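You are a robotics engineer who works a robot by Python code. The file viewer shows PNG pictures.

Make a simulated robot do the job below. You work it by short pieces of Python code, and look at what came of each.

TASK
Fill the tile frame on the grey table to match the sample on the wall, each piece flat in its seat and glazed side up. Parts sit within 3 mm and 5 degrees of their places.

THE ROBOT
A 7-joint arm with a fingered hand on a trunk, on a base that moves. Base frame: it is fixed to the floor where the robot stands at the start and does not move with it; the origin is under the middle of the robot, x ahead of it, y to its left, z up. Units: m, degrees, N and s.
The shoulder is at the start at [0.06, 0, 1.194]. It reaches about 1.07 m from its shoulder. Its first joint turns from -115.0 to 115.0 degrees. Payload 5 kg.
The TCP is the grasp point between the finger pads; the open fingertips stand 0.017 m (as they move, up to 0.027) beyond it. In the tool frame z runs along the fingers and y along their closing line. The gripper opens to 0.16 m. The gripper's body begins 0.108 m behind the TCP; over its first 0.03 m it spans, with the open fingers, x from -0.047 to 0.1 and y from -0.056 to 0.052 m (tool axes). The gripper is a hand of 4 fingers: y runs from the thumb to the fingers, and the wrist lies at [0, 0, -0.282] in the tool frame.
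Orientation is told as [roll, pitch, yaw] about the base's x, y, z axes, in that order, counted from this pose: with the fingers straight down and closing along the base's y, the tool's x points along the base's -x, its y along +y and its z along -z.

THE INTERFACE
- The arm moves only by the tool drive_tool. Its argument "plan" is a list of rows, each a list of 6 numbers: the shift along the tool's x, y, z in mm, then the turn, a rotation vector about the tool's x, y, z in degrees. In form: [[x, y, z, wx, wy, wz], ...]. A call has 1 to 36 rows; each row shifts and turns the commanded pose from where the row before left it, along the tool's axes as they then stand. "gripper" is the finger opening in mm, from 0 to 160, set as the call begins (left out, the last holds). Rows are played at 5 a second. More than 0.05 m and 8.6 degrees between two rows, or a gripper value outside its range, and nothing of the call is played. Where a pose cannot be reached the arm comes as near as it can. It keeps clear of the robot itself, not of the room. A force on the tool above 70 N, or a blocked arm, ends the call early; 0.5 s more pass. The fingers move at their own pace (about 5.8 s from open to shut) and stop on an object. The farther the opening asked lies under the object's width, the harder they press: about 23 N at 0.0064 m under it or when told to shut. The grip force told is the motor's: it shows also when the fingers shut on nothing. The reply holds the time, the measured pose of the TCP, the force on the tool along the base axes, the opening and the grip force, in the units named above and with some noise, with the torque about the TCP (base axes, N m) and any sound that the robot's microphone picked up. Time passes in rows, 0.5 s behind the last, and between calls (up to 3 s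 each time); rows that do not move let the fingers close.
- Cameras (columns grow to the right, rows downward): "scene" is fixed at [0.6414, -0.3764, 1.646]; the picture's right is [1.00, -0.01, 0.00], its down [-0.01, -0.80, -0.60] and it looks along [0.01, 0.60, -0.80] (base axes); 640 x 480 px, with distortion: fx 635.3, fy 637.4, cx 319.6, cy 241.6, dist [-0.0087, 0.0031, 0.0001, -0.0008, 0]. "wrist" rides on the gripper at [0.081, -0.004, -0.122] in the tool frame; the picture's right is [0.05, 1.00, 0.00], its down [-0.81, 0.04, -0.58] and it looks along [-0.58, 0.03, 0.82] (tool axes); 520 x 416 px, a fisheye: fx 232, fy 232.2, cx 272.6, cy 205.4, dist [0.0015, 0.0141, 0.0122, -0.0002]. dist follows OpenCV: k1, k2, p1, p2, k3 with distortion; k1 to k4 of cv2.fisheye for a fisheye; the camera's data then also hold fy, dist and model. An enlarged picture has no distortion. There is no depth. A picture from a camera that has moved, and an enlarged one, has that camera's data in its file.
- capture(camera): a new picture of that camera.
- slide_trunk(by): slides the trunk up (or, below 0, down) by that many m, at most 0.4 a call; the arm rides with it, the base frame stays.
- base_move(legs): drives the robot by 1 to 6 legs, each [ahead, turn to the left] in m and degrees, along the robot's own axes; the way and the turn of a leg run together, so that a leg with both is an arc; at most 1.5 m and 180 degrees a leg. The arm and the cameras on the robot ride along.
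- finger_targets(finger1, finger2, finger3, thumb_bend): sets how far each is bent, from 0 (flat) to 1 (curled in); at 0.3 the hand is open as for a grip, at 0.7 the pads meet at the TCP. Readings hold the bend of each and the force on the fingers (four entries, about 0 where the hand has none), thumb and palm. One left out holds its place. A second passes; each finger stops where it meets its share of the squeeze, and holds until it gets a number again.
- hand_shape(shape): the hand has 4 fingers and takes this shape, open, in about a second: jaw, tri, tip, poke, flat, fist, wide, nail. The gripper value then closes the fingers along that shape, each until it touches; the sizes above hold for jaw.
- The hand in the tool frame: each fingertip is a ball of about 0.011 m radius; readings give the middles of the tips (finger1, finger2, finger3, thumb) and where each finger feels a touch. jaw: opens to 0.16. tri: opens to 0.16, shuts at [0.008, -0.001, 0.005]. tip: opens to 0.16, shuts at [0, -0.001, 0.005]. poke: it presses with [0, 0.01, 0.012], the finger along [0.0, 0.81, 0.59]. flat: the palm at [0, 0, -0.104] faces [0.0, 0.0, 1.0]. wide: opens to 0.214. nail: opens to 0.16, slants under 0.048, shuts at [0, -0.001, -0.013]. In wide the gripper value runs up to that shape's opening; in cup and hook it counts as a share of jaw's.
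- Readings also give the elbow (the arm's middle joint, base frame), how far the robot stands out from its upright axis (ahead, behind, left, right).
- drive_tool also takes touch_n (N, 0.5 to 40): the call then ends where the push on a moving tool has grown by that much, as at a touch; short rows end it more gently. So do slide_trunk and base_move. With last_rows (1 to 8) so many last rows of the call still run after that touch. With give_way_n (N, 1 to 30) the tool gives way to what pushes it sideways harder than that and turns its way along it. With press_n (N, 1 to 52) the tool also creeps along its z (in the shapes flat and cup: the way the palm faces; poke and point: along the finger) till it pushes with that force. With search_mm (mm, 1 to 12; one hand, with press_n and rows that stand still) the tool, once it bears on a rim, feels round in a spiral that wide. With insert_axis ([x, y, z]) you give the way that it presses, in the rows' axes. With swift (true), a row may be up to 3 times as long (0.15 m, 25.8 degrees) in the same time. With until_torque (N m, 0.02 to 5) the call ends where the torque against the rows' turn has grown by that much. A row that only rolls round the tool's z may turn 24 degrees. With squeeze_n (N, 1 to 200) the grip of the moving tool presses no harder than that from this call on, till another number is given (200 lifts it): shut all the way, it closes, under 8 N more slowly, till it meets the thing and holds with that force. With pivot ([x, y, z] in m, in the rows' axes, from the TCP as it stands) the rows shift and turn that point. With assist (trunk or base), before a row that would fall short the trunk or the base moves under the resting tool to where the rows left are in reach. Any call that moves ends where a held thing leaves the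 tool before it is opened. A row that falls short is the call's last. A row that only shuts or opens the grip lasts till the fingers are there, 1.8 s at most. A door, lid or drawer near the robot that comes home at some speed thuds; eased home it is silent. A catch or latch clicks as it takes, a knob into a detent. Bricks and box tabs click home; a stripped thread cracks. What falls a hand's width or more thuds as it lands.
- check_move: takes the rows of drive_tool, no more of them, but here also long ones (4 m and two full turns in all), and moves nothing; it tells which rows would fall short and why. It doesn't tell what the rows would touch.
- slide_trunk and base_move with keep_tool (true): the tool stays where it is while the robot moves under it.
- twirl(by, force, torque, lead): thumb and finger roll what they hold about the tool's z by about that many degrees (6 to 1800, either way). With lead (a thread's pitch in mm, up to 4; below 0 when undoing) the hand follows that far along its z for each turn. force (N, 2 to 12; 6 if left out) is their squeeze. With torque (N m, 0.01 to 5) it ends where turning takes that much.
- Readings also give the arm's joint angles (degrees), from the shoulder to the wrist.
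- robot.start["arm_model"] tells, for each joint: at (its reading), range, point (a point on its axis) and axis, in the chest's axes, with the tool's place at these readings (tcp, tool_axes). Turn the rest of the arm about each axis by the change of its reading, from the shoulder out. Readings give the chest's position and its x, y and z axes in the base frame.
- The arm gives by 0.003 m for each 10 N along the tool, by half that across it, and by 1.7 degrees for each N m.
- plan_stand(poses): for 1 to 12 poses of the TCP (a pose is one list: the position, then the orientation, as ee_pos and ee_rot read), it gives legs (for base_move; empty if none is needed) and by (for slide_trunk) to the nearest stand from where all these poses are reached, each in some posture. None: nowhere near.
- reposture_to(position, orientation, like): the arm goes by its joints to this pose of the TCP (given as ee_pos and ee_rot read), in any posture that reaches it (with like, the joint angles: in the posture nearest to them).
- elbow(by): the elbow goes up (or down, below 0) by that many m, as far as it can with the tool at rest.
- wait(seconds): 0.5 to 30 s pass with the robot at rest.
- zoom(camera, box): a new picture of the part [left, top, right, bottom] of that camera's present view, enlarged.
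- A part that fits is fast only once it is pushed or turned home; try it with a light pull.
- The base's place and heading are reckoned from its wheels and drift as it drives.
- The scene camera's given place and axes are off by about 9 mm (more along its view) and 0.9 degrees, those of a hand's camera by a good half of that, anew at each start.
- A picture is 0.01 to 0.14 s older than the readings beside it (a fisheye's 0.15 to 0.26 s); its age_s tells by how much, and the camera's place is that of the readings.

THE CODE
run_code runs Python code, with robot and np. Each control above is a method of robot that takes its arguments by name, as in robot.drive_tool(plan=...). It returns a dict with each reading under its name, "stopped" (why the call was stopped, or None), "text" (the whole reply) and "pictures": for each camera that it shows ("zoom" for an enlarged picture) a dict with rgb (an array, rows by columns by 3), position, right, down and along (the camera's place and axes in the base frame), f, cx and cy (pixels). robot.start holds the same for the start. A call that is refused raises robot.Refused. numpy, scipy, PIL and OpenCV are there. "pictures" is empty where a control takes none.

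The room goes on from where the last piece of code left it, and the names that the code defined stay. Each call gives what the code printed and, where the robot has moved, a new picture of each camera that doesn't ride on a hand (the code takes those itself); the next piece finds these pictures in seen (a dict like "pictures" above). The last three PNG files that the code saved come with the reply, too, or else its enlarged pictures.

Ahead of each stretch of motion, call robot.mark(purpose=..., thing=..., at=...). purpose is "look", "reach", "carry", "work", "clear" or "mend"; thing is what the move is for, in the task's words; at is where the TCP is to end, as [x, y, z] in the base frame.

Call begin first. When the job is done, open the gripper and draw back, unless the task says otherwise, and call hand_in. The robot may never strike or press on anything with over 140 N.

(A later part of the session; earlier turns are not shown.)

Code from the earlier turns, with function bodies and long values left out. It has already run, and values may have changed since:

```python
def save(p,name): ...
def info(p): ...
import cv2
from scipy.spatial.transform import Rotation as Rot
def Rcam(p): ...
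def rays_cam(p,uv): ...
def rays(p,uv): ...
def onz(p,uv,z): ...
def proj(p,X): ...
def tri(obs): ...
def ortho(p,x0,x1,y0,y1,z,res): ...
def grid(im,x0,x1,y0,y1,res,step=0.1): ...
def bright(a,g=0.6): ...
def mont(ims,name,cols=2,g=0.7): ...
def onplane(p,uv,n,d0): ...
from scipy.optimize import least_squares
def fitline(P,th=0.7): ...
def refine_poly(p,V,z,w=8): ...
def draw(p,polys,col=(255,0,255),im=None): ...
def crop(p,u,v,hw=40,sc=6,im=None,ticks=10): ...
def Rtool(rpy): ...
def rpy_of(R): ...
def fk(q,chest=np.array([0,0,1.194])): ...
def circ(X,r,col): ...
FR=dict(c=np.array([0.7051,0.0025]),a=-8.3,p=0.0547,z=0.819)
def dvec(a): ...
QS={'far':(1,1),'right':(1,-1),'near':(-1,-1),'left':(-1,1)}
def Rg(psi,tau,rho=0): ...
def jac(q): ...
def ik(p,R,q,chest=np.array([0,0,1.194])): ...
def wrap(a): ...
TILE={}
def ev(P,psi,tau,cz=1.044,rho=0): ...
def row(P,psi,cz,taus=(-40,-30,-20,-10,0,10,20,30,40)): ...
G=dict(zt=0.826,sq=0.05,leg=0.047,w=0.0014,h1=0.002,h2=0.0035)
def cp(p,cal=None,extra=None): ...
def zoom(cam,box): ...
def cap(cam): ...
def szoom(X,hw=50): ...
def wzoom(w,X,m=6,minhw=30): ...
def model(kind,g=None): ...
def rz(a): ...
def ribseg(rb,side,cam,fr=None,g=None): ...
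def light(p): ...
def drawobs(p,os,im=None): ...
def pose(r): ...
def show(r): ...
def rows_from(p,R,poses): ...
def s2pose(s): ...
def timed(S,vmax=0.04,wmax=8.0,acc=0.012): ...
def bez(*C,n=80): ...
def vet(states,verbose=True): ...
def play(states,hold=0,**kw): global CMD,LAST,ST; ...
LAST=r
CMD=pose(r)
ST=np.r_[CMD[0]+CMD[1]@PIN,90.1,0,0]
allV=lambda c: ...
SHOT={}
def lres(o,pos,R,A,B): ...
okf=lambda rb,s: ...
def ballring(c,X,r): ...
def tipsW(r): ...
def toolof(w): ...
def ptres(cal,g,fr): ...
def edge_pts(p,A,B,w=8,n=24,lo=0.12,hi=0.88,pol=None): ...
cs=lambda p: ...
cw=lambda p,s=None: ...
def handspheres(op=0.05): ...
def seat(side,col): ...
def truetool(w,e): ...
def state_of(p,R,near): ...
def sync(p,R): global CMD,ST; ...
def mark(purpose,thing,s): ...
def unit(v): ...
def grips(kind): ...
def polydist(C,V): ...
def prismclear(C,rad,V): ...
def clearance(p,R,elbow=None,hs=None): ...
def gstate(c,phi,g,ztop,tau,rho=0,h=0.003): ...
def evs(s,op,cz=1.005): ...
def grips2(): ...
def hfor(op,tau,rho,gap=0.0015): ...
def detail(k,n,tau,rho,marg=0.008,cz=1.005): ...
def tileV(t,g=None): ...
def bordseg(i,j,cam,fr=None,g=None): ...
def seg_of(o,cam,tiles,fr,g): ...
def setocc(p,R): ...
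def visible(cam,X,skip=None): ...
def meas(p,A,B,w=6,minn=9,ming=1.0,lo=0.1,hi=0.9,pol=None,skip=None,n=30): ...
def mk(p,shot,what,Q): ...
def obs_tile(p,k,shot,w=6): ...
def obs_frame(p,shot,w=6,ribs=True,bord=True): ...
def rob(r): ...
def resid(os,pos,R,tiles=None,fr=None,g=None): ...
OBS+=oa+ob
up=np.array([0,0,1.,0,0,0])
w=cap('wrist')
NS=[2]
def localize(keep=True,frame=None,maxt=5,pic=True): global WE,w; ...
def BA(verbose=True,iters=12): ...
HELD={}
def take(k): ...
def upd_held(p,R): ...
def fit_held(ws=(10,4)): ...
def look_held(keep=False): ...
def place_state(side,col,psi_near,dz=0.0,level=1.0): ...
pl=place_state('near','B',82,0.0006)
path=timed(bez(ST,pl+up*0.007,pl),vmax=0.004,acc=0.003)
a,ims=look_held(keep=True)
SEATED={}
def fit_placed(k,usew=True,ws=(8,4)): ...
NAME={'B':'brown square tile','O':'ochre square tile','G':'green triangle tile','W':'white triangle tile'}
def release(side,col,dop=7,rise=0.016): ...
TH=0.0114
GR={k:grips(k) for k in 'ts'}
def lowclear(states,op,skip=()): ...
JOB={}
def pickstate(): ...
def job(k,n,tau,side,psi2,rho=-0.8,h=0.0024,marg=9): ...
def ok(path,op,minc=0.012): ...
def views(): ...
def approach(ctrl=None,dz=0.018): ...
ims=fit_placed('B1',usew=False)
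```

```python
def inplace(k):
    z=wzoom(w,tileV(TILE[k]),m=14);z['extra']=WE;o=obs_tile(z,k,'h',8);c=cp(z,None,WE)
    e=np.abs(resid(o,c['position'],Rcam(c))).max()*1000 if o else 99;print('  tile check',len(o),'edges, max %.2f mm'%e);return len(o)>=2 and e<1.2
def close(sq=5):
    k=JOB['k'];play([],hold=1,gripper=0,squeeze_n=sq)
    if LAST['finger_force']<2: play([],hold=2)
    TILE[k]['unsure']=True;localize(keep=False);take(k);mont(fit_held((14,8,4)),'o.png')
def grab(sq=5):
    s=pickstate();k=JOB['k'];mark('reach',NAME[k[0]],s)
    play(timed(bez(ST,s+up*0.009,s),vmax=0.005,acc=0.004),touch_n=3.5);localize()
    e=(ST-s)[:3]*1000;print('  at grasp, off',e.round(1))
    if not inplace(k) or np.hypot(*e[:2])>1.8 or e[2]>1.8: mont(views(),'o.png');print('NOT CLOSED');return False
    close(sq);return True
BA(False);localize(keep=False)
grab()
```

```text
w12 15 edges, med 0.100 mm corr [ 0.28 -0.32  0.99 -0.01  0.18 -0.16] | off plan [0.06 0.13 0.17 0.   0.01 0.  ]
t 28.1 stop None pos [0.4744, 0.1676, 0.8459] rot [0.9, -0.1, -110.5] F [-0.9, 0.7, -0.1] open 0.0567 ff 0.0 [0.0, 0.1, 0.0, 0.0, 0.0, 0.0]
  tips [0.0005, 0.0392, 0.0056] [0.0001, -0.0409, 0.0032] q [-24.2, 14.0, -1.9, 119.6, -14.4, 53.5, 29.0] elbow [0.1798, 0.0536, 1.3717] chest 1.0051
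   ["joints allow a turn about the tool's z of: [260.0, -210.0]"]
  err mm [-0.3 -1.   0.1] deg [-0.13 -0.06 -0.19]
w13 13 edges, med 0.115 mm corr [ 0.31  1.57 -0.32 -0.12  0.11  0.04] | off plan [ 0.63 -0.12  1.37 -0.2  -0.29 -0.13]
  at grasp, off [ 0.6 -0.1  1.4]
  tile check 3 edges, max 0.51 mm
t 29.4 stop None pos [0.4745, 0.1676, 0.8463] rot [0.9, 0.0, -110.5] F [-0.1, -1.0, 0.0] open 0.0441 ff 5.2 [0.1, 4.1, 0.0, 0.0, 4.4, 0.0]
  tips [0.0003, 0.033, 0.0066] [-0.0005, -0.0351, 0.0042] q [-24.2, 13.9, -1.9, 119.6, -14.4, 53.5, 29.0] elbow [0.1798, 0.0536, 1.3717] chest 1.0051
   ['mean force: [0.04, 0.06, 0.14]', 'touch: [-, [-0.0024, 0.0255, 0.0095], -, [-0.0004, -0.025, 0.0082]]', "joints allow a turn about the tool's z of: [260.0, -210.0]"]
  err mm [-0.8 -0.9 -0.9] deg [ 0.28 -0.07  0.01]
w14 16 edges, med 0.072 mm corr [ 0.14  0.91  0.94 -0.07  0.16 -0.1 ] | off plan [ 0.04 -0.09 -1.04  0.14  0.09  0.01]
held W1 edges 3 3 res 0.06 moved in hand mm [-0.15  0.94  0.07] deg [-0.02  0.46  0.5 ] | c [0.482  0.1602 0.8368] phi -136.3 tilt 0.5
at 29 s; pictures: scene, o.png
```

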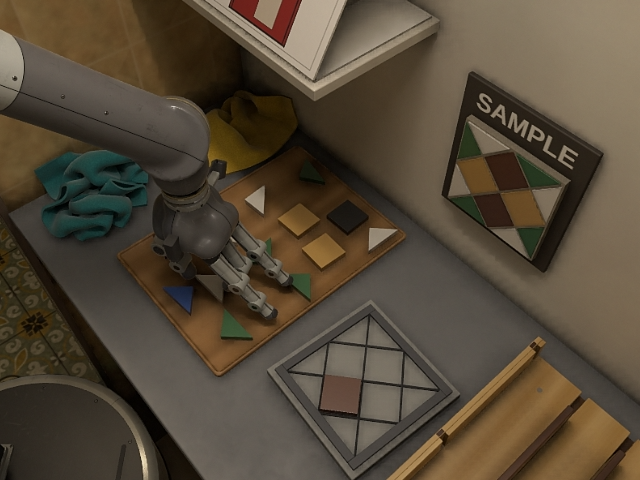

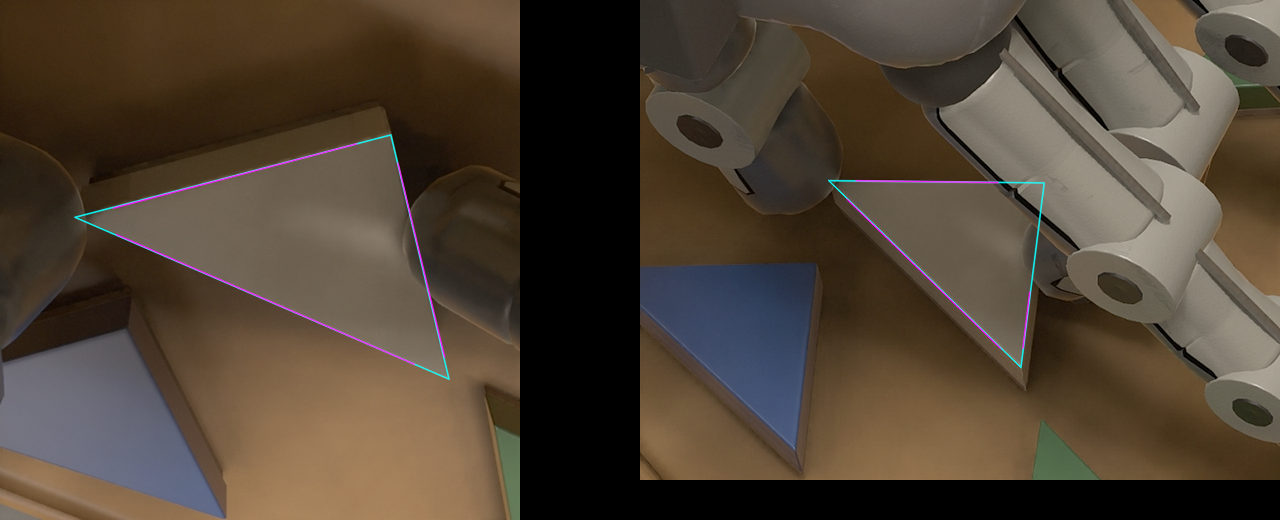

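```python
import inspect
def localize(keep=True,maxt=6):
    global w,WE
    w=cap('wrist');NS[0]+=1;shot='w%d'%NS[0];setocc(*toolof(w));c=cp(w);Z=[];cand=[]
    for k,t in TILE.items():
        if t.get('gone') or t.get('held') or t.get('unsure'): continue
        V=tileV(t);d=V.mean(0)-c['position'];ang=np.degrees(np.arccos(unit(d)@c['along']))
        if ang<52 and visible(c['position'],V,k).mean()>0.6: cand.append((np.linalg.norm(V.mean(0)-ST[:3]),k))
    for _,k in sorted(cand)[:maxt]: Z.append((k,wzoom(w,tileV(TILE[k]),m=10)))
    fc=np.r_[FR['c'],FR['z']]
    if np.linalg.norm(fc-ST[:3])<0.13:
        for sa,sb in QS.values():
            X=fc+rz(FR['a']+45)@[sa*.043,sb*.043,0]
            if np.degrees(np.arccos(unit(X-c['position'])@c['along']))<50: Z.append((None,wzoom(w,X+(model('s')*1.9)@rz(FR['a']+45).T,m=0)))
    elif np.degrees(np.arccos(unit(fc-c['position'])@c['along']))<48: Z.append((None,wzoom(w,fc,minhw=70)))
    e=np.zeros(6)
    for ww,sg in((14,.0008),(7,.0004),(4,.0002)):
        os=[];ims=[]
        for k,z in Z:
            z['extra']=e;o=obs_tile(z,k,shot,ww) if k else obs_frame(z,shot,ww*.8);os+=o;ims.append(drawobs(z,o))
        if len(os)<2: print('NO LANDMARKS');e=np.zeros(6);break
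        def f(x): cc=cp(w,None,x);return np.r_[rob(resid(os,cc['position'],Rcam(cc))/sg),x/np.r_[[.0011]*3,[.002]*3]]
        s=least_squares(f,e,x_scale=1e-3);e=s.x
    SHOT[shot]=e;WE=e;w['extra']=e
    if keep: OBS.extend(os)
    old=ST.copy();sync(*truetool(w,e));setocc(*CMD)
    print(shot,len(os),'edges, med %.3f mm'%(np.median(np.abs(s.fun[:-6]))*.2 if len(os)>1 else 9),'corr',np.r_[e[:3]*1000,np.degrees(e[3:])].round(2),'| off plan',np.r_[(ST-old)[:3]*1000,(ST-old)[3:]].round(2))
    return ims
def colof(k): return k[0]
def carry(ctrl=None,dz=0.016,vmax=0.032,minc=0.012):
    k=JOB['k'];hov=place_state(JOB['side'],k[0],JOB['psi2'],dz);print('hover',hov)
    lift=max(0.02,0.895-ST[2])
    path=timed(bez(ST,*(ctrl or [ST+up*lift*.8,ST+up*lift]),hov+up*0.02,hov),vmax=vmax,acc=0.007)
    if not ok(path[4:],LAST['opening'],minc): print('NOT PLAYED');return False
    mark('carry',NAME[k[0]],place_state(JOB['side'],k[0],JOB['psi2']));play(path)
    a,ims=look_held(keep=True);mont(a,'o.png');print('seat',seat(JOB['side'],k[0]));return not LAST['stopped']
def ok(path,op,minc=0.012,skipn=0):
    mn,txt=vet(path);lc=lowclear(path[skipn:],op);print('  tiles',lc)
    return min(mn.values())>minc and txt.startswith('every row') and min(lc.values(),default=9)>2
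def carry(ctrl=None,dz=0.016,vmax=0.032,minc=0.012,go=True):
    k=JOB['k'];hov=place_state(JOB['side'],k[0],JOB['psi2'],dz);print('hover',hov)
    lift=max(0.02,0.89-ST[2])
    path=timed(bez(ST,*(ctrl or [ST+up*lift*.8,ST+up*lift]),hov+up*0.025,hov),vmax=vmax,acc=0.007)
    if not ok(path,LAST['opening'],minc,3) or not go: print('NOT PLAYED');return False
    mark('carry',NAME[k[0]],place_state(JOB['side'],k[0],JOB['psi2']));play(path)
    a,ims=look_held(keep=True);mont(a,'o.png');print('seat',seat(JOB['side'],k[0]));return not LAST['stopped']
mark('carry',NAME['W'],place_state('right','W',62))
H0=dict(HELD)
play(timed(bez(ST,ST+up*0.018),vmax=0.006,acc=0.004))
a,_=look_held();mont(a,'o1.png')
slip=np.linalg.norm(HELD['c']-H0['c']);rot=np.degrees(Rot.from_matrix(HELD['R']@H0['R'].T).magnitude());print(slip,rot)
if not LAST['stopped'] and slip<0.001 and rot<3: carry()
```

```text
t 30.7 stop None pos [0.4734, 0.1692, 0.864] rot [0.9, 0.0, -110.5] F [-0.7, 0.1, -0.4] open 0.0438 ff 4.7 [0.0, 3.9, 0.0, 0.1, 4.2, 0.1]
  tips [0.0003, 0.033, 0.0066] [-0.0005, -0.0351, 0.0042] q [-24.2, 12.2, -1.9, 118.8, -15.3, 56.5, 28.2] elbow [0.1703, 0.0465, 1.3743] chest 1.0051
   ['touch: [-, [-0.0023, 0.0241, 0.0091], -, [-0.0002, -0.025, 0.0079]]', "joints allow a turn about the tool's z of: [150.0, -210.0]"]
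  err mm [-1.9  0.8 -0.1] deg [ 0.19 -0.05 -0.13]
w15 17 edges, med 0.049 mm corr [ 0.32 -0.69  2.24 -0.07  0.03 -0.08] | off plan [-0.79  0.19 -2.55 -0.01  0.11 -0.03]
held W1 edges 3 3 res 0.09 moved in hand mm [ 0.68 -0.07 -0.88] deg [0.03 0.9  0.15] | c [0.4814 0.1611 0.8532] phi -136.4 tilt 1.5
0.0011118965059507525 0.9151440220435448
at 31 s; pictures: scene, o1.png
```

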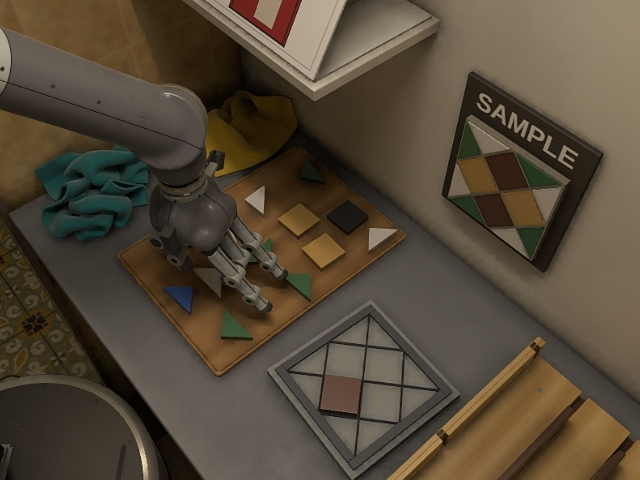

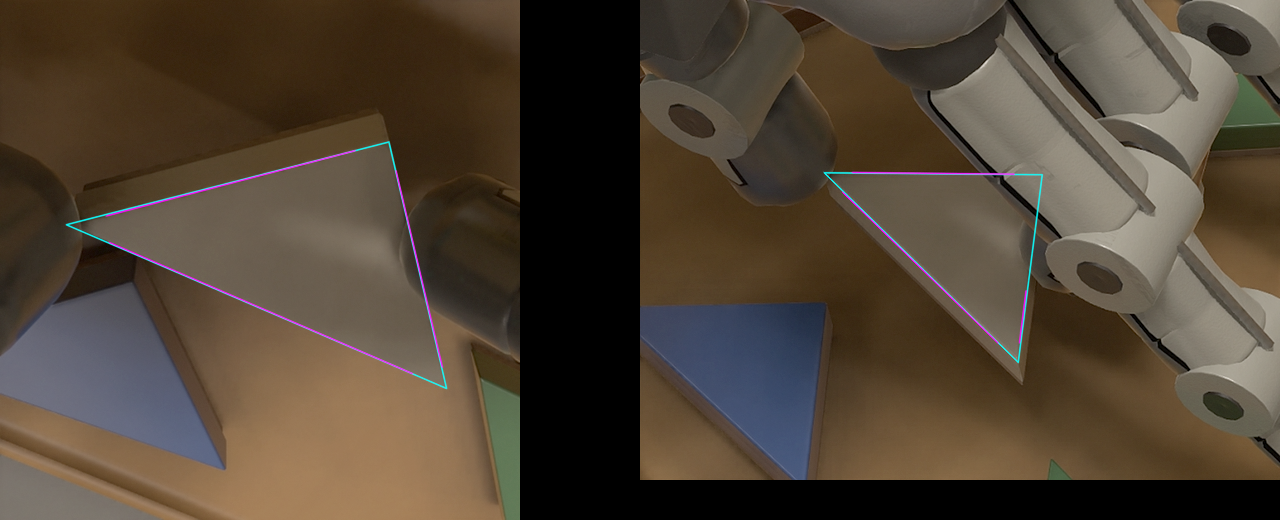

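```python
HELD['c']=(HELD['c']+H0['c'])/2;HELD['R']=H0['R']
carry()
```

```text
hover [ 0.7601 -0.0343  0.8651 62.7392 -0.6656 -0.8954]
rows 16 clear {'shelf': 48, 'rack': 28} J6 57.0 84.0 J7 -91.0 28.0 | every row is in reach
  tiles {}
t 34.4 stop None pos [0.7576, -0.0351, 0.8723] rot [1.3, -0.5, -27.8] F [-0.4, 1.3, -1.4] open 0.0438 ff 5.0 [0.0, 3.9, 0.0, 0.0, 4.2, 0.0]
  tips [0.0003, 0.033, 0.0066] [-0.0005, -0.0351, 0.0042] q [6.6, 46.8, 6.3, 61.9, -28.0, 83.6, -87.4] elbow [0.3681, -0.0304, 1.2412] chest 1.0051
   ['touch: [-, [-0.0026, 0.0251, 0.0085], -, [-0.0003, -0.025, 0.0077]]', "joints allow a turn about the tool's z of: [340.0, -90.0]"]
  err mm [-2.4 -1.3  0.7] deg [ 0.44 -0.04 -0.52]
w16 49 edges, med 0.032 mm corr [ 0.51 -0.23  1.47  0.07  0.05 -0.12] | off plan [-1.23 -1.15 -0.07 -0.26  0.19 -0.33]
held W1 edges 3 0 res 0.01 moved in hand mm [0.13 0.15 0.08] deg [-0.09 -0.25 -0.04] | c [ 0.7674 -0.0291  0.8627] phi -53.4 tilt 0.4
seat (array([ 0.7686, -0.0281,  0.8354]), np.float64(-53.19442705500579))
at 34 s; pictures: scene, o.png
```

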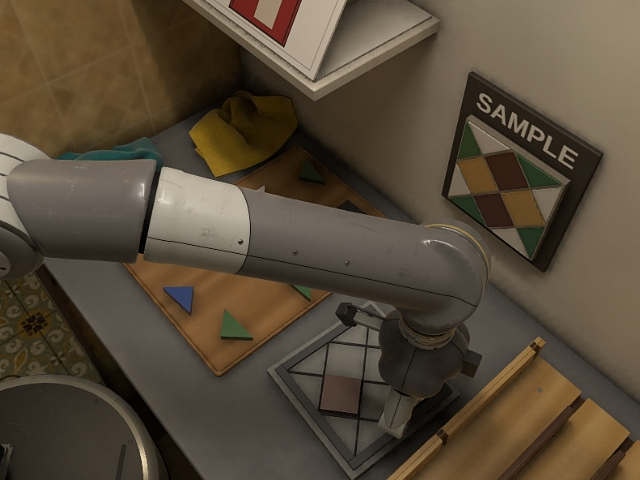

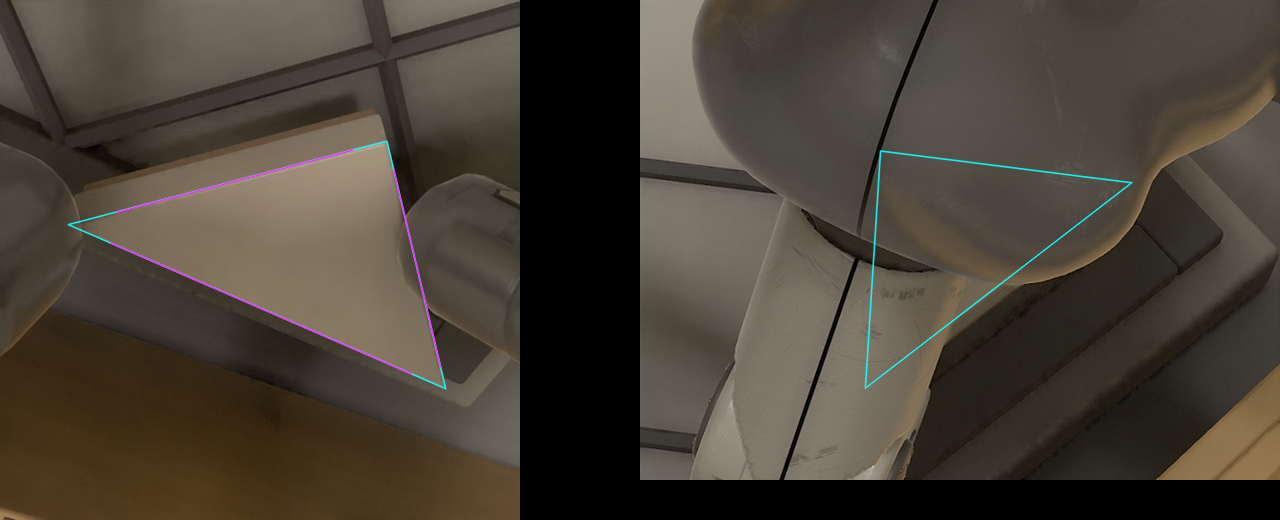

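```python
def tipspheres(op):
    d=(op-0.048)/2;hs=handspheres(op)
    nails=[[x,y,0.0171,0.0015] for x in(-.005,0,.005) for y in(0.0335+d,-0.042-d)]
    return np.vstack([hs,nails])
def frame_prisms():
    o=np.r_[FR['c'],FR['z']];P=[]
    for i in range(4): P.append(o+np.array([[.0745,-.0865,.0045],[.0865,-.0865,.0045],[.0865,.0865,.0045],[.0745,.0865,.0045]])@rz(FR['a']+45+90*i).T)
    for ax in(0,1):
        for k in(-1,0,1):
            L=FR['p']*(2 if k==0 else 1);y=k*FR['p'];P.append(o+np.array([[-L,y-.0002,.0044],[L,y-.0002,.0044],[L,y+.0002,.0044],[-L,y+.0002,.0044]])@rz(FR['a']+90*ax).T)
    P.append(o+model('s')*3.8@rz(FR['a']+45).T)
    return P+[tileV(t) for t in TILE.values() if t.get('placed')]
def release_dz(s,op):
    P=frame_prisms()
    for dz in np.arange(0,0.015,0.00025):
        p,R=s2pose(s+up*dz);m=9
        for o in(op,op+0.007):
            hs=tipspheres(o);C=p+hs[:,:3]@R.T;m=min(m,min(prismclear(C,hs[:,3],V) for V in P))
        if m>0.0002: return dz
def lower(bias=None,auto=True):
    k=JOB['k'];side=JOB['side'];c,ph=seat(side,k[0]);s=place_state(side,k[0],JOB['psi2']);dz=release_dz(s,LAST['opening'])
    b=dvec(ph)*-(bias if bias is not None else 0.0005 if TILE[k]['kind']=='t' else 0);s=s+np.r_[b,0,0,0]+up*(dz-0.0003);print('release dz %.1f mm'%(dz*1000))
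    mark('carry',NAME[k[0]],s)
    play(timed(bez(ST,s+up*(ST[2]-s[2])*.6,s),vmax=0.004,acc=0.003),touch_n=3.5)
    a,_=look_held(keep=False);t=TILE[k];e=(t['c']-c-b-[0,0,TH+dz])*1000;da=(t['phi']-ph+45)%90-45;print('  before release off',e.round(2),'turn %.2f'%da)
    if auto and np.hypot(*e[:2])<0.9 and abs(da)<1 and e[2]<1.8: a+=release(side,k[0])
    else: print('NOT RELEASED')
    mont(a,'o.png')
lower()
```

```text
release dz 3.8 mm
t 35.6 stop None pos [0.7592, -0.0338, 0.8594] rot [0.6, -0.3, -27.2] F [-0.3, 0.0, -0.6] open 0.0438 ff 4.4 [0.0, 3.9, 0.0, 0.1, 4.9, 0.1]
  tips [0.0003, 0.033, 0.0066] [-0.0005, -0.0351, 0.0042] q [6.2, 48.0, 6.2, 61.4, -28.5, 83.3, -87.4] elbow [0.373, -0.0291, 1.2332] chest 1.0051
   ['touch: [-, [-0.0026, 0.0253, 0.0082], -, [0.0014, -0.0265, 0.0103]]', "joints allow a turn about the tool's z of: [330.0, -90.0]"]
  err mm [-0.6 -0.2  0.2] deg [-0.13  0.2   0.11]
w17 47 edges, med 0.033 mm corr [ 0.25  1.31 -1.26 -0.01  0.05 -0.01] | off plan [ 0.08 -0.44  3.68  0.24  0.03  0.24]
held W1 edges 3 0 res 0.02 moved in hand mm [ 0.05 -0.04 -0.08] deg [-0.14  0.21  0.04] | c [ 0.7683 -0.0281  0.854 ] phi -53.0 tilt 0.3
  before release off [-0.01 -0.42  3.42] turn 0.21
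NOT RELEASED
at 36 s; pictures: scene, o.png
```

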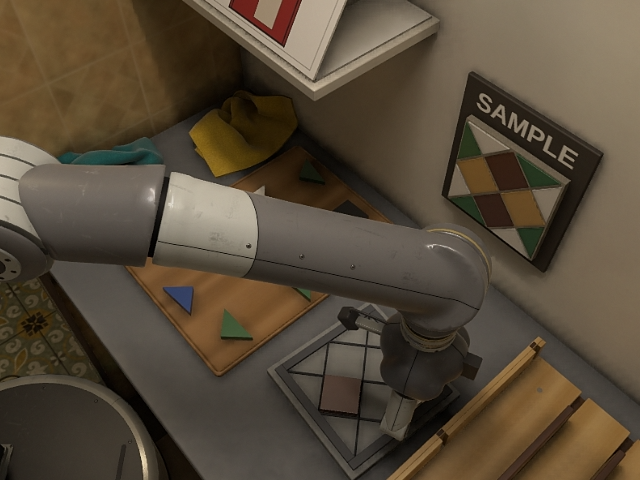

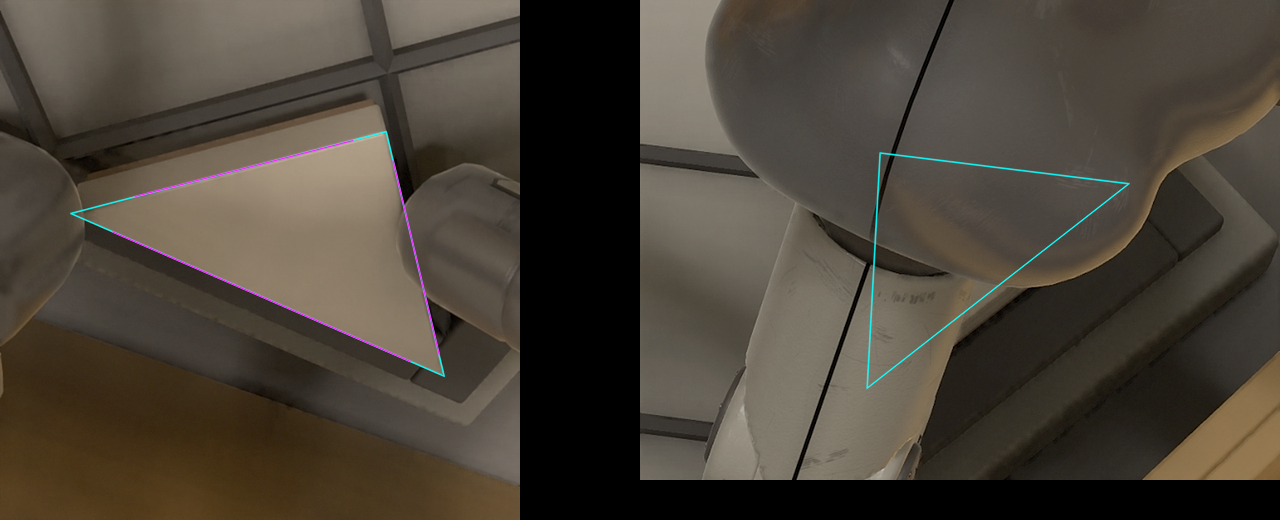

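```python
a,_=look_held();print(w['age_s'],w['position'])
```

```text
w18 48 edges, med 0.035 mm corr [ 0.24  1.32 -1.25 -0.    0.05 -0.  ] | off plan [-0.   -0.01 -0.01 -0.    0.   -0.  ]
held W1 edges 3 0 res 0.01 moved in hand mm [ 0.04 -0.02 -0.06] deg [-0.08  0.1  -0.03] | c [ 0.7683 -0.0281  0.854 ] phi -53.0 tilt 0.4
0.238 [ 0.6847 -0.0015  0.9828]
at 36 s; pictures: 267_zoom.png, 268_zoom.png, 269_zoom.png
```

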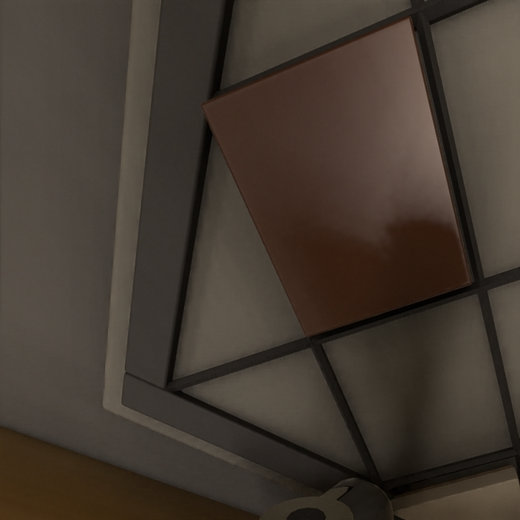

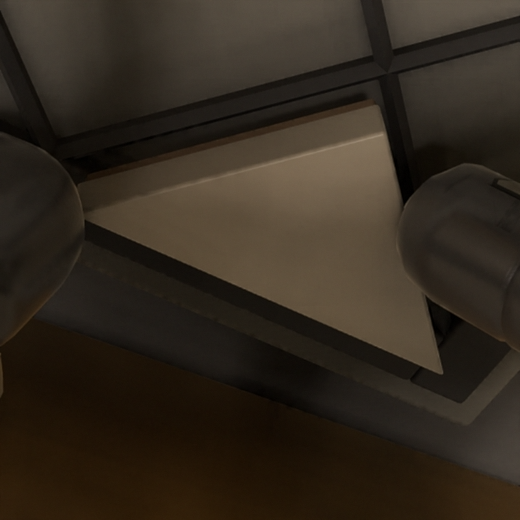

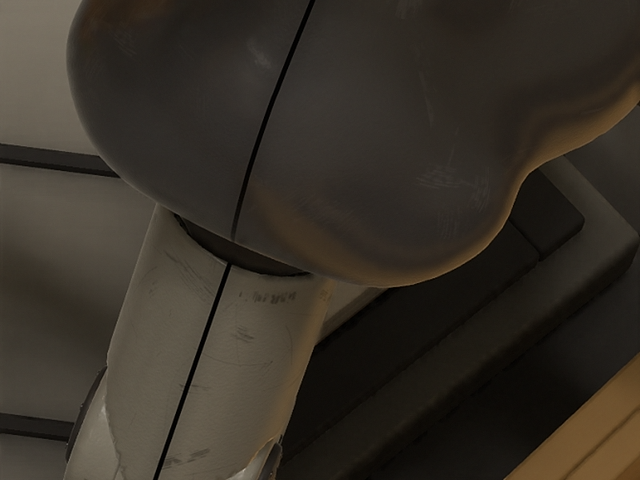

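```python
LAST=robot.wait(seconds=0.5);show(LAST)
a,_=look_held();mont(a,'o.png')
```

```text
t 36.1 stop None pos [0.7591, -0.0337, 0.8595] rot [0.6, -0.4, -27.2] F [-0.4, 0.3, -0.2] open 0.0438 ff 4.4 [0.0, 3.9, 0.0, 0.0, 4.4, 0.0]
  tips [0.0003, 0.033, 0.0066] [-0.0005, -0.0351, 0.0042] q [6.2, 48.0, 6.2, 61.4, -28.5, 83.3, -87.3] elbow [0.3731, -0.0288, 1.234] chest 1.0051
   ['mean force: [-0.46, -0.09, -0.01]', 'touch: [-, [-0.0029, 0.0246, 0.0092], -, [0.0001, -0.0263, 0.009]]']
w19 48 edges, med 0.040 mm corr [ 0.25 -0.19  1.04  0.02  0.06 -0.02] | off plan [ 0.04  0.03 -2.73  0.03 -0.   -0.01]
held W1 edges 3 0 res 0.01 moved in hand mm [-0.01  0.03 -0.01] deg [ 0.08 -0.15 -0.04] | c [ 0.7683 -0.0281  0.8513] phi -52.9 tilt 0.2
at 36 s; pictures: scene, o.png
```

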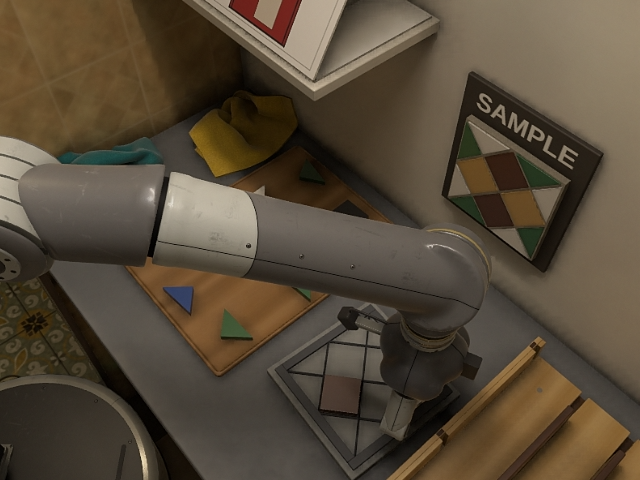

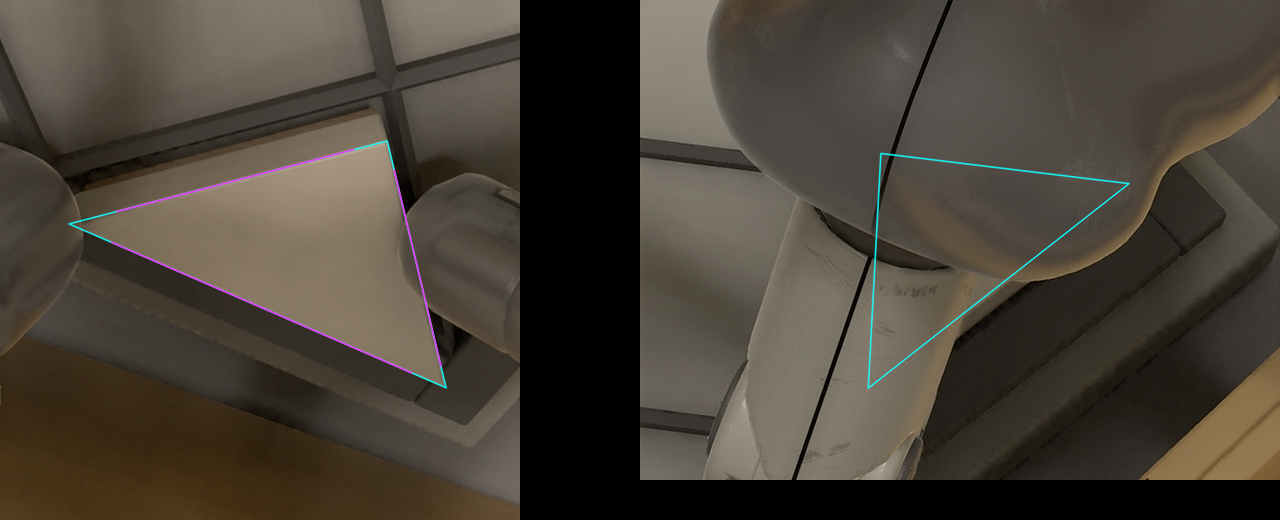

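```python
_play=play
def play(states,hold=None,**kw):
    return _play(states,hold=(1 if len(states) else 0) if hold is None else hold,**kw)
mont(release('right','W'),'o.png')
```

```text
t 38.0 stop None pos [0.7598, -0.0344, 0.8755] rot [0.6, -0.4, -27.2] F [-0.3, -0.3, -0.6] open 0.0485 ff 0.0 [0.1, 0.0, 0.0, 0.1, 0.0, 0.0]
  tips [-0.0002, 0.0349, 0.007] [-0.0002, -0.0371, 0.0049] q [6.1, 47.3, 6.0, 60.4, -29.0, 85.4, -88.3] elbow [0.3707, -0.0303, 1.2367] chest 1.0051
   ["joints allow a turn about the tool's z of: [330.0, -90.0]"]
  err mm [-0.1 -0.4 -0.6] deg [ 0.02 -0.03 -0.16]
w20 50 edges, med 0.028 mm corr [ 0.3  -1.15  0.47  0.04 -0.03  0.06] | off plan [-0.16 -0.09 -1.99 -0.01 -0.07 -0.09]
seated W1 ('right', 'W') edges [0, 3] off mm [0.74 0.3  0.51] turn -0.1 tilt 0.2
at 38 s; pictures: scene, o.png
```

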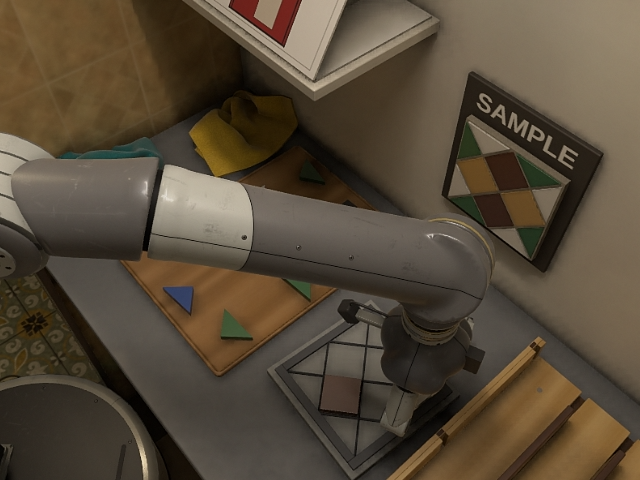

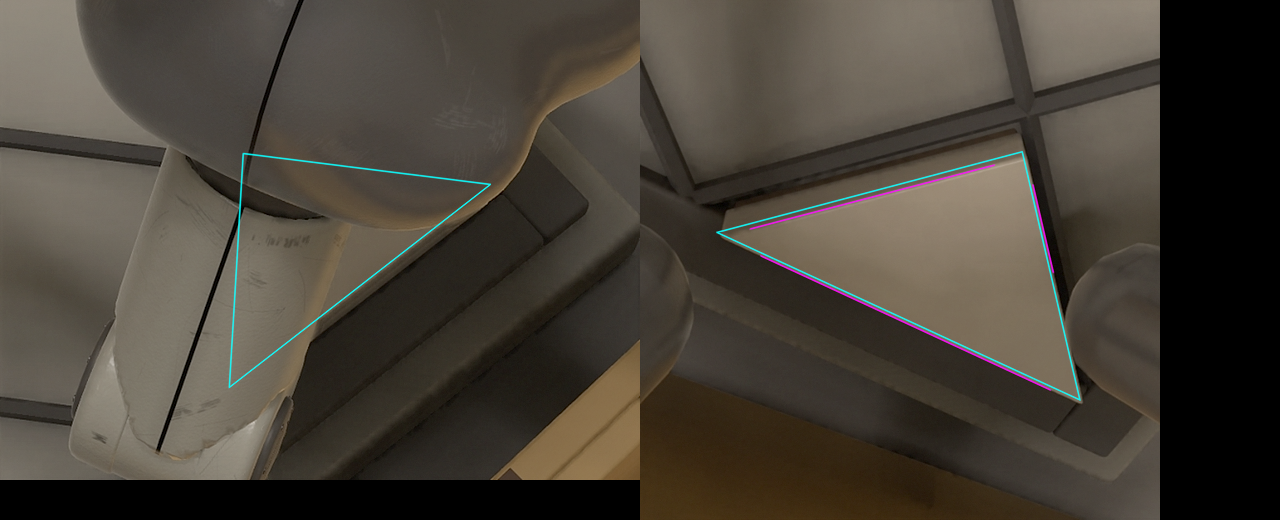

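```python
def play(states,hold=None,**kw):
    return _play(states,hold=(2 if len(states) else 0) if hold is None else hold,**kw)
job('G1','v',0,'far',37);approach()
ims=fit_placed('W1',usew=False);z=szoom(TILE['W1']['c'],hw=32);mont(views()+ims+[z],'o.png',cols=2)
```

```text
pick [ 0.5124  0.081   0.8393 42.4187  0.     -0.8   ] op 40.6 clear {'G1': np.float64(3.6)}
rows 12 clear {'rack': 31} J6 57.0 85.0 J7 -92.0 -49.0 | every row is in reach
  tiles {}
t 40.9 stop None pos [0.5128, 0.0821, 0.8669] rot [0.6, 0.2, -47.5] F [0.2, -0.5, 0.5] open 0.0404 ff 0.1 [0.1, 0.0, 0.0, 0.1, 0.0, 0.0]
  tips [0.0002, 0.0298, 0.0061] [0.0002, -0.033, 0.0041] q [-3.7, 14.0, 7.1, 116.1, -17.1, 57.9, -46.2] elbow [0.1882, 0.0136, 1.3674] chest 1.0051
   ['mean force: [-0.26, 0.47, 0.15]', "joints allow a turn about the tool's z of: [230.0, -130.0]"]
  err mm [0.2 0.6 3.1] deg [0.01 0.28 0.08]
w21 23 edges, med 0.049 mm corr [ 0.11 -0.46  0.06  0.01 -0.01  0.03] | off plan [0.31 1.57 1.77 0.05 0.05 0.22]
seated W1 ('right', 'W') edges [3] off mm [ 0.8   0.14 -0.04] turn -0.0 tilt 0.1
at 41 s; pictures: scene, o.png
```

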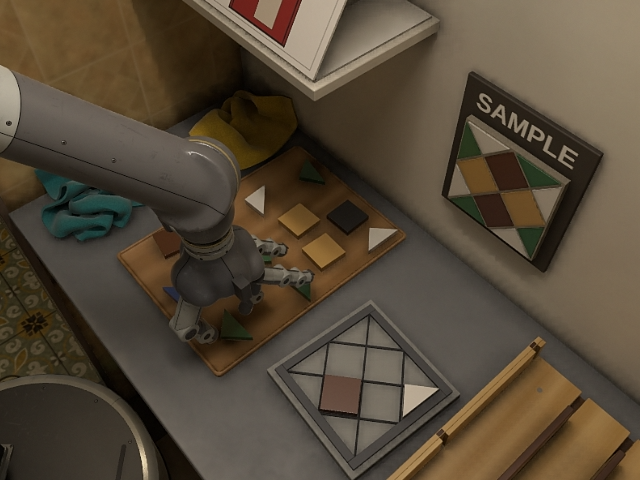

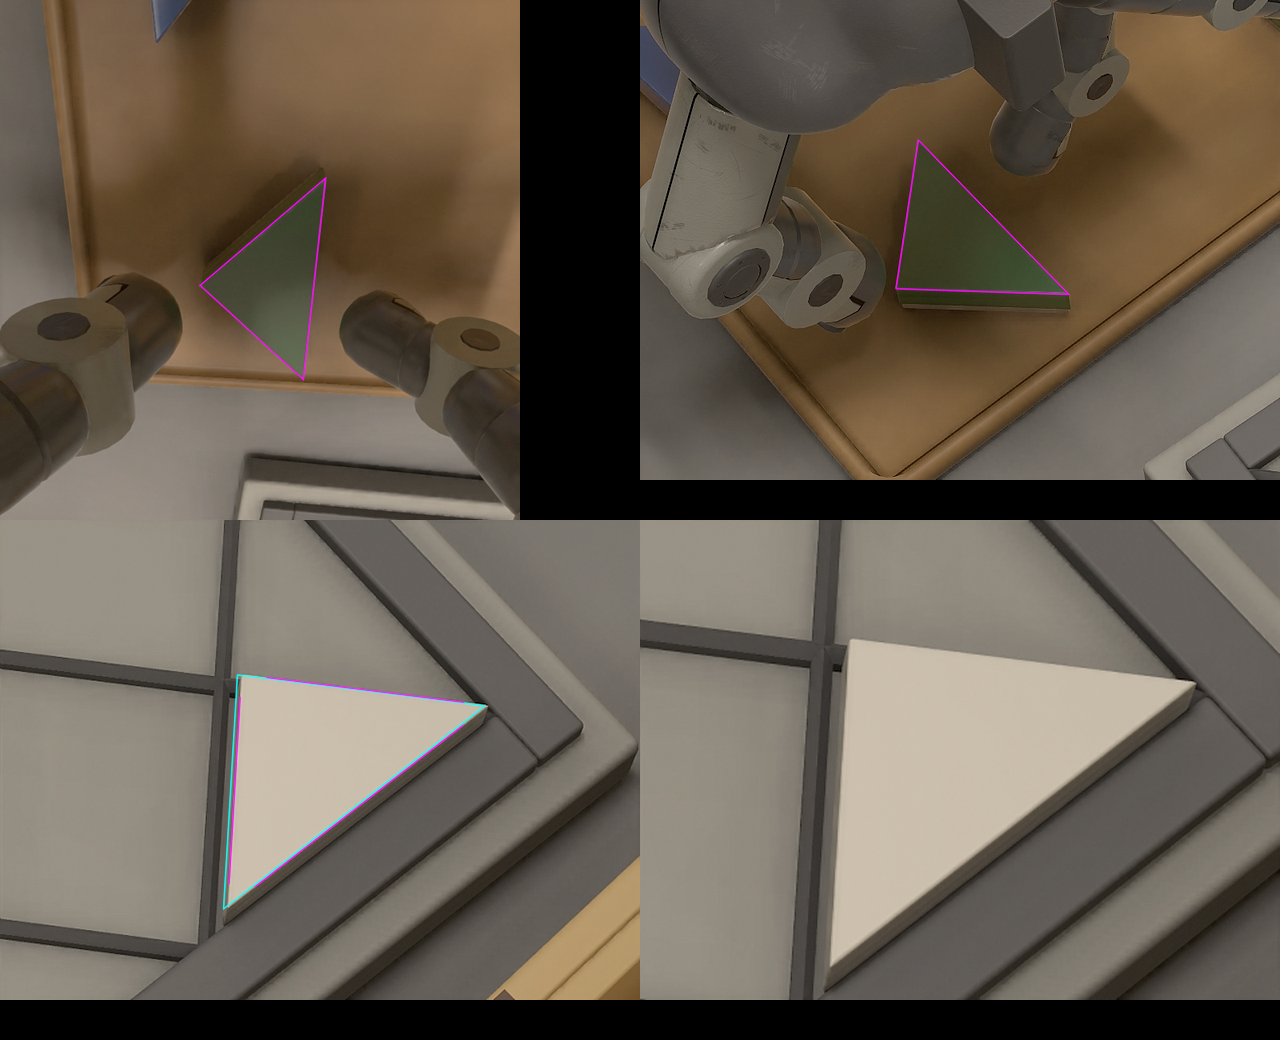

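```python
if grab():
    import shutil;shutil.copy('o.png','o1.png');carry()
```

```text
t 42.7 stop None pos [0.5108, 0.0813, 0.8455] rot [0.6, 0.2, -47.5] F [-0.7, -0.1, 0.0] open 0.0404 ff 0.0 [0.1, 0.0, 0.0, 0.0, 0.0, 0.0]
  tips [0.0002, 0.0298, 0.0061] [0.0002, -0.033, 0.0041] q [-3.7, 15.7, 7.1, 117.2, -16.5, 54.6, -45.0] elbow [0.2014, 0.0117, 1.3682] chest 1.0051
   ['mean force: [-0.23, 0.04, -0.29]', "joints allow a turn about the tool's z of: [340.0, -160.0]"]
  err mm [-1.8 -0.2 -0.3] deg [0.01 0.28 0.08]
w22 21 edges, med 0.062 mm corr [ 1.7  -0.26  1.99  0.04 -0.01  0.11] | off plan [-0.02  0.8   0.46  0.1   0.1   0.25]
  at grasp, off [-0.   0.8  0.5]
  tile check 3 edges, max 0.35 mm
t 44.0 stop None pos [0.5108, 0.0813, 0.8454] rot [0.6, 0.2, -47.5] F [0.1, 0.4, 0.1] open 0.0291 ff 5.1 [0.1, 3.9, 0.0, 0.0, 3.9, 0.1]
  tips [-0.0002, 0.0241, 0.0063] [-0.0003, -0.0267, 0.0037] q [-3.7, 15.7, 7.1, 117.2, -16.5, 54.6, -45.0] elbow [0.2014, 0.0117, 1.3682] chest 1.0051
   ['mean force: [-0.2, -0.03, 0.41]', 'touch: [-, [-0.0002, 0.0163, 0.0084], -, [-0.0005, -0.0168, 0.0082]]', "joints allow a turn about the tool's z of: [340.0, -160.0]"]
  err mm [-1.8 -1.  -0.9] deg [ 0.11  0.04 -0.02]
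w23 16 edges, med 0.055 mm corr [ 1.62 -0.01  1.96  0.06  0.04  0.1 ] | off plan [ 0.25 -0.09  0.05  0.04  0.01 -0.03]
held G1 edges 3 2 res 0.06 moved in hand mm [-0.11  0.29 -0.11] deg [0.39 0.18 0.16] | c [0.5165 0.0847 0.837 ] phi 42.3 tilt 0.4
hover [ 0.7695  0.0043  0.8656 37.104  -0.0816 -0.9666]
rows 14 clear {'wall': 73, 'shelf': 73, 'sample': 66, 'rack': 32} J6 55.0 86.0 J7 -63.0 -49.0 | every row is in reach
  tiles {}
t 47.4 stop None pos [0.7678, 0.0016, 0.8734] rot [1.2, -0.1, -53.0] F [-0.2, -0.5, -0.7] open 0.0287 ff 5.5 [0.0, 4.1, 0.0, 0.0, 3.9, 0.0]
  tips [-0.0002, 0.0241, 0.0063] [-0.0003, -0.0267, 0.0037] q [1.5, 48.3, 2.7, 58.8, -26.3, 85.4, -61.0] elbow [0.3742, -0.0059, 1.2296] chest 1.0051
   ['mean force: [-0.12, -0.37, -0.27]', 'touch: [-, [-0.0003, 0.0154, 0.0082], -, [0.0004, -0.0172, 0.0087]]', "joints allow a turn about the tool's z of: [300.0, -120.0]"]
  err mm [-1.9 -3.1  1.3] deg [ 0.13 -0.2  -0.1 ]
w24 48 edges, med 0.030 mm corr [ 0.16 -0.7  -0.07  0.06 -0.02 -0.1 ] | off plan [-1.45 -3.32  0.5  -0.01 -0.03 -0.15]
held G1 edges 3 0 res 0.09 moved in hand mm [0.22 0.29 0.08] deg [ 0.31 -1.3   0.02] | c [0.7723 0.0038 0.8633] phi 36.7 tilt 1.3
seat (array([0.7737, 0.0068, 0.8354]), np.float64(36.80557294499421))
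at 47 s; pictures: scene, o1.png, o.png
```

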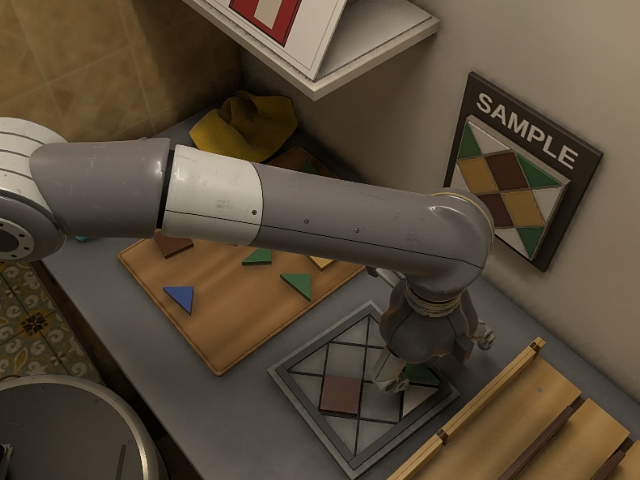

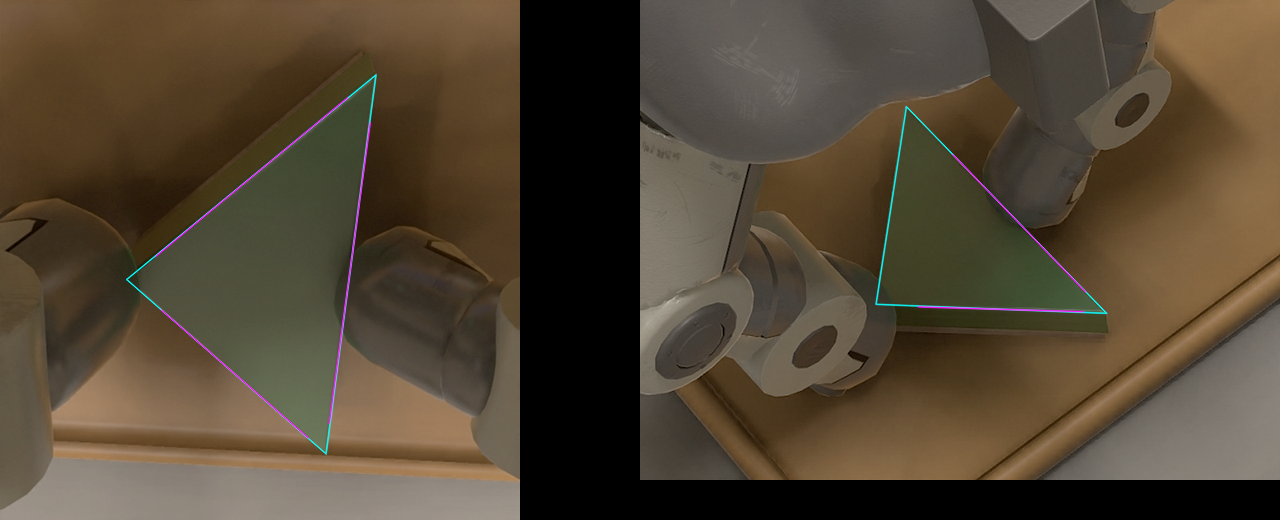

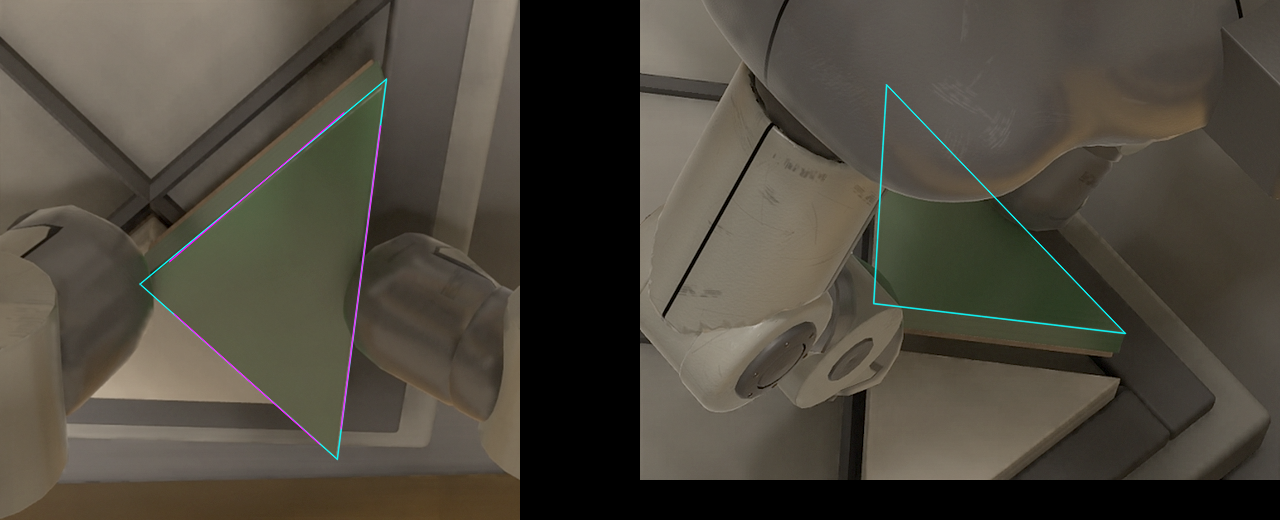

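```python
def relevel(f=0.3):
    t=TILE[HELD['k']];R0=rz(t['phi']);d=Rot.from_matrix(t['R']@R0.T).as_rotvec();HELD['R']=CMD[1].T@Rot.from_rotvec(d*f).as_matrix()@R0;upd_held(*CMD)
relevel();lower()
```

```text
release dz 6.2 mm
t 49.0 stop None pos [0.7684, 0.0048, 0.8636] rot [1.4, 0.2, -53.0] F [0.6, 0.0, 0.6] open 0.0287 ff 4.8 [0.0, 3.9, 0.0, 0.0, 3.9, 0.0]
  tips [-0.0002, 0.0241, 0.0063] [-0.0003, -0.0267, 0.0037] q [1.6, 48.9, 3.0, 59.1, -25.6, 84.1, -60.5] elbow [0.3792, -0.0073, 1.2284] chest 1.0051
   ['mean force: [0.21, 0.04, -0.65]', 'touch: [-, [0.0001, 0.0161, 0.0089], -, [0.0, -0.0167, 0.0091]]', "joints allow a turn about the tool's z of: [300.0, -120.0]"]
  err mm [-0.8  0.9  1.5] deg [ 0.07 -0.24 -0.15]
w25 51 edges, med 0.029 mm corr [ 0.58  0.44  0.52  0.06  0.04 -0.06] | off plan [ 0.33  1.02  0.82 -0.02 -0.11 -0.34]
held G1 edges 3 0 res 0.01 moved in hand mm [-0.17  0.02 -0.16] deg [-0.12 -0.35 -0.02] | c [0.7737 0.0074 0.8538] phi 36.8 tilt 0.7
  before release off [0.46 0.9  0.71] turn -0.01
NOT RELEASED
at 49 s; pictures: scene, o.png
```

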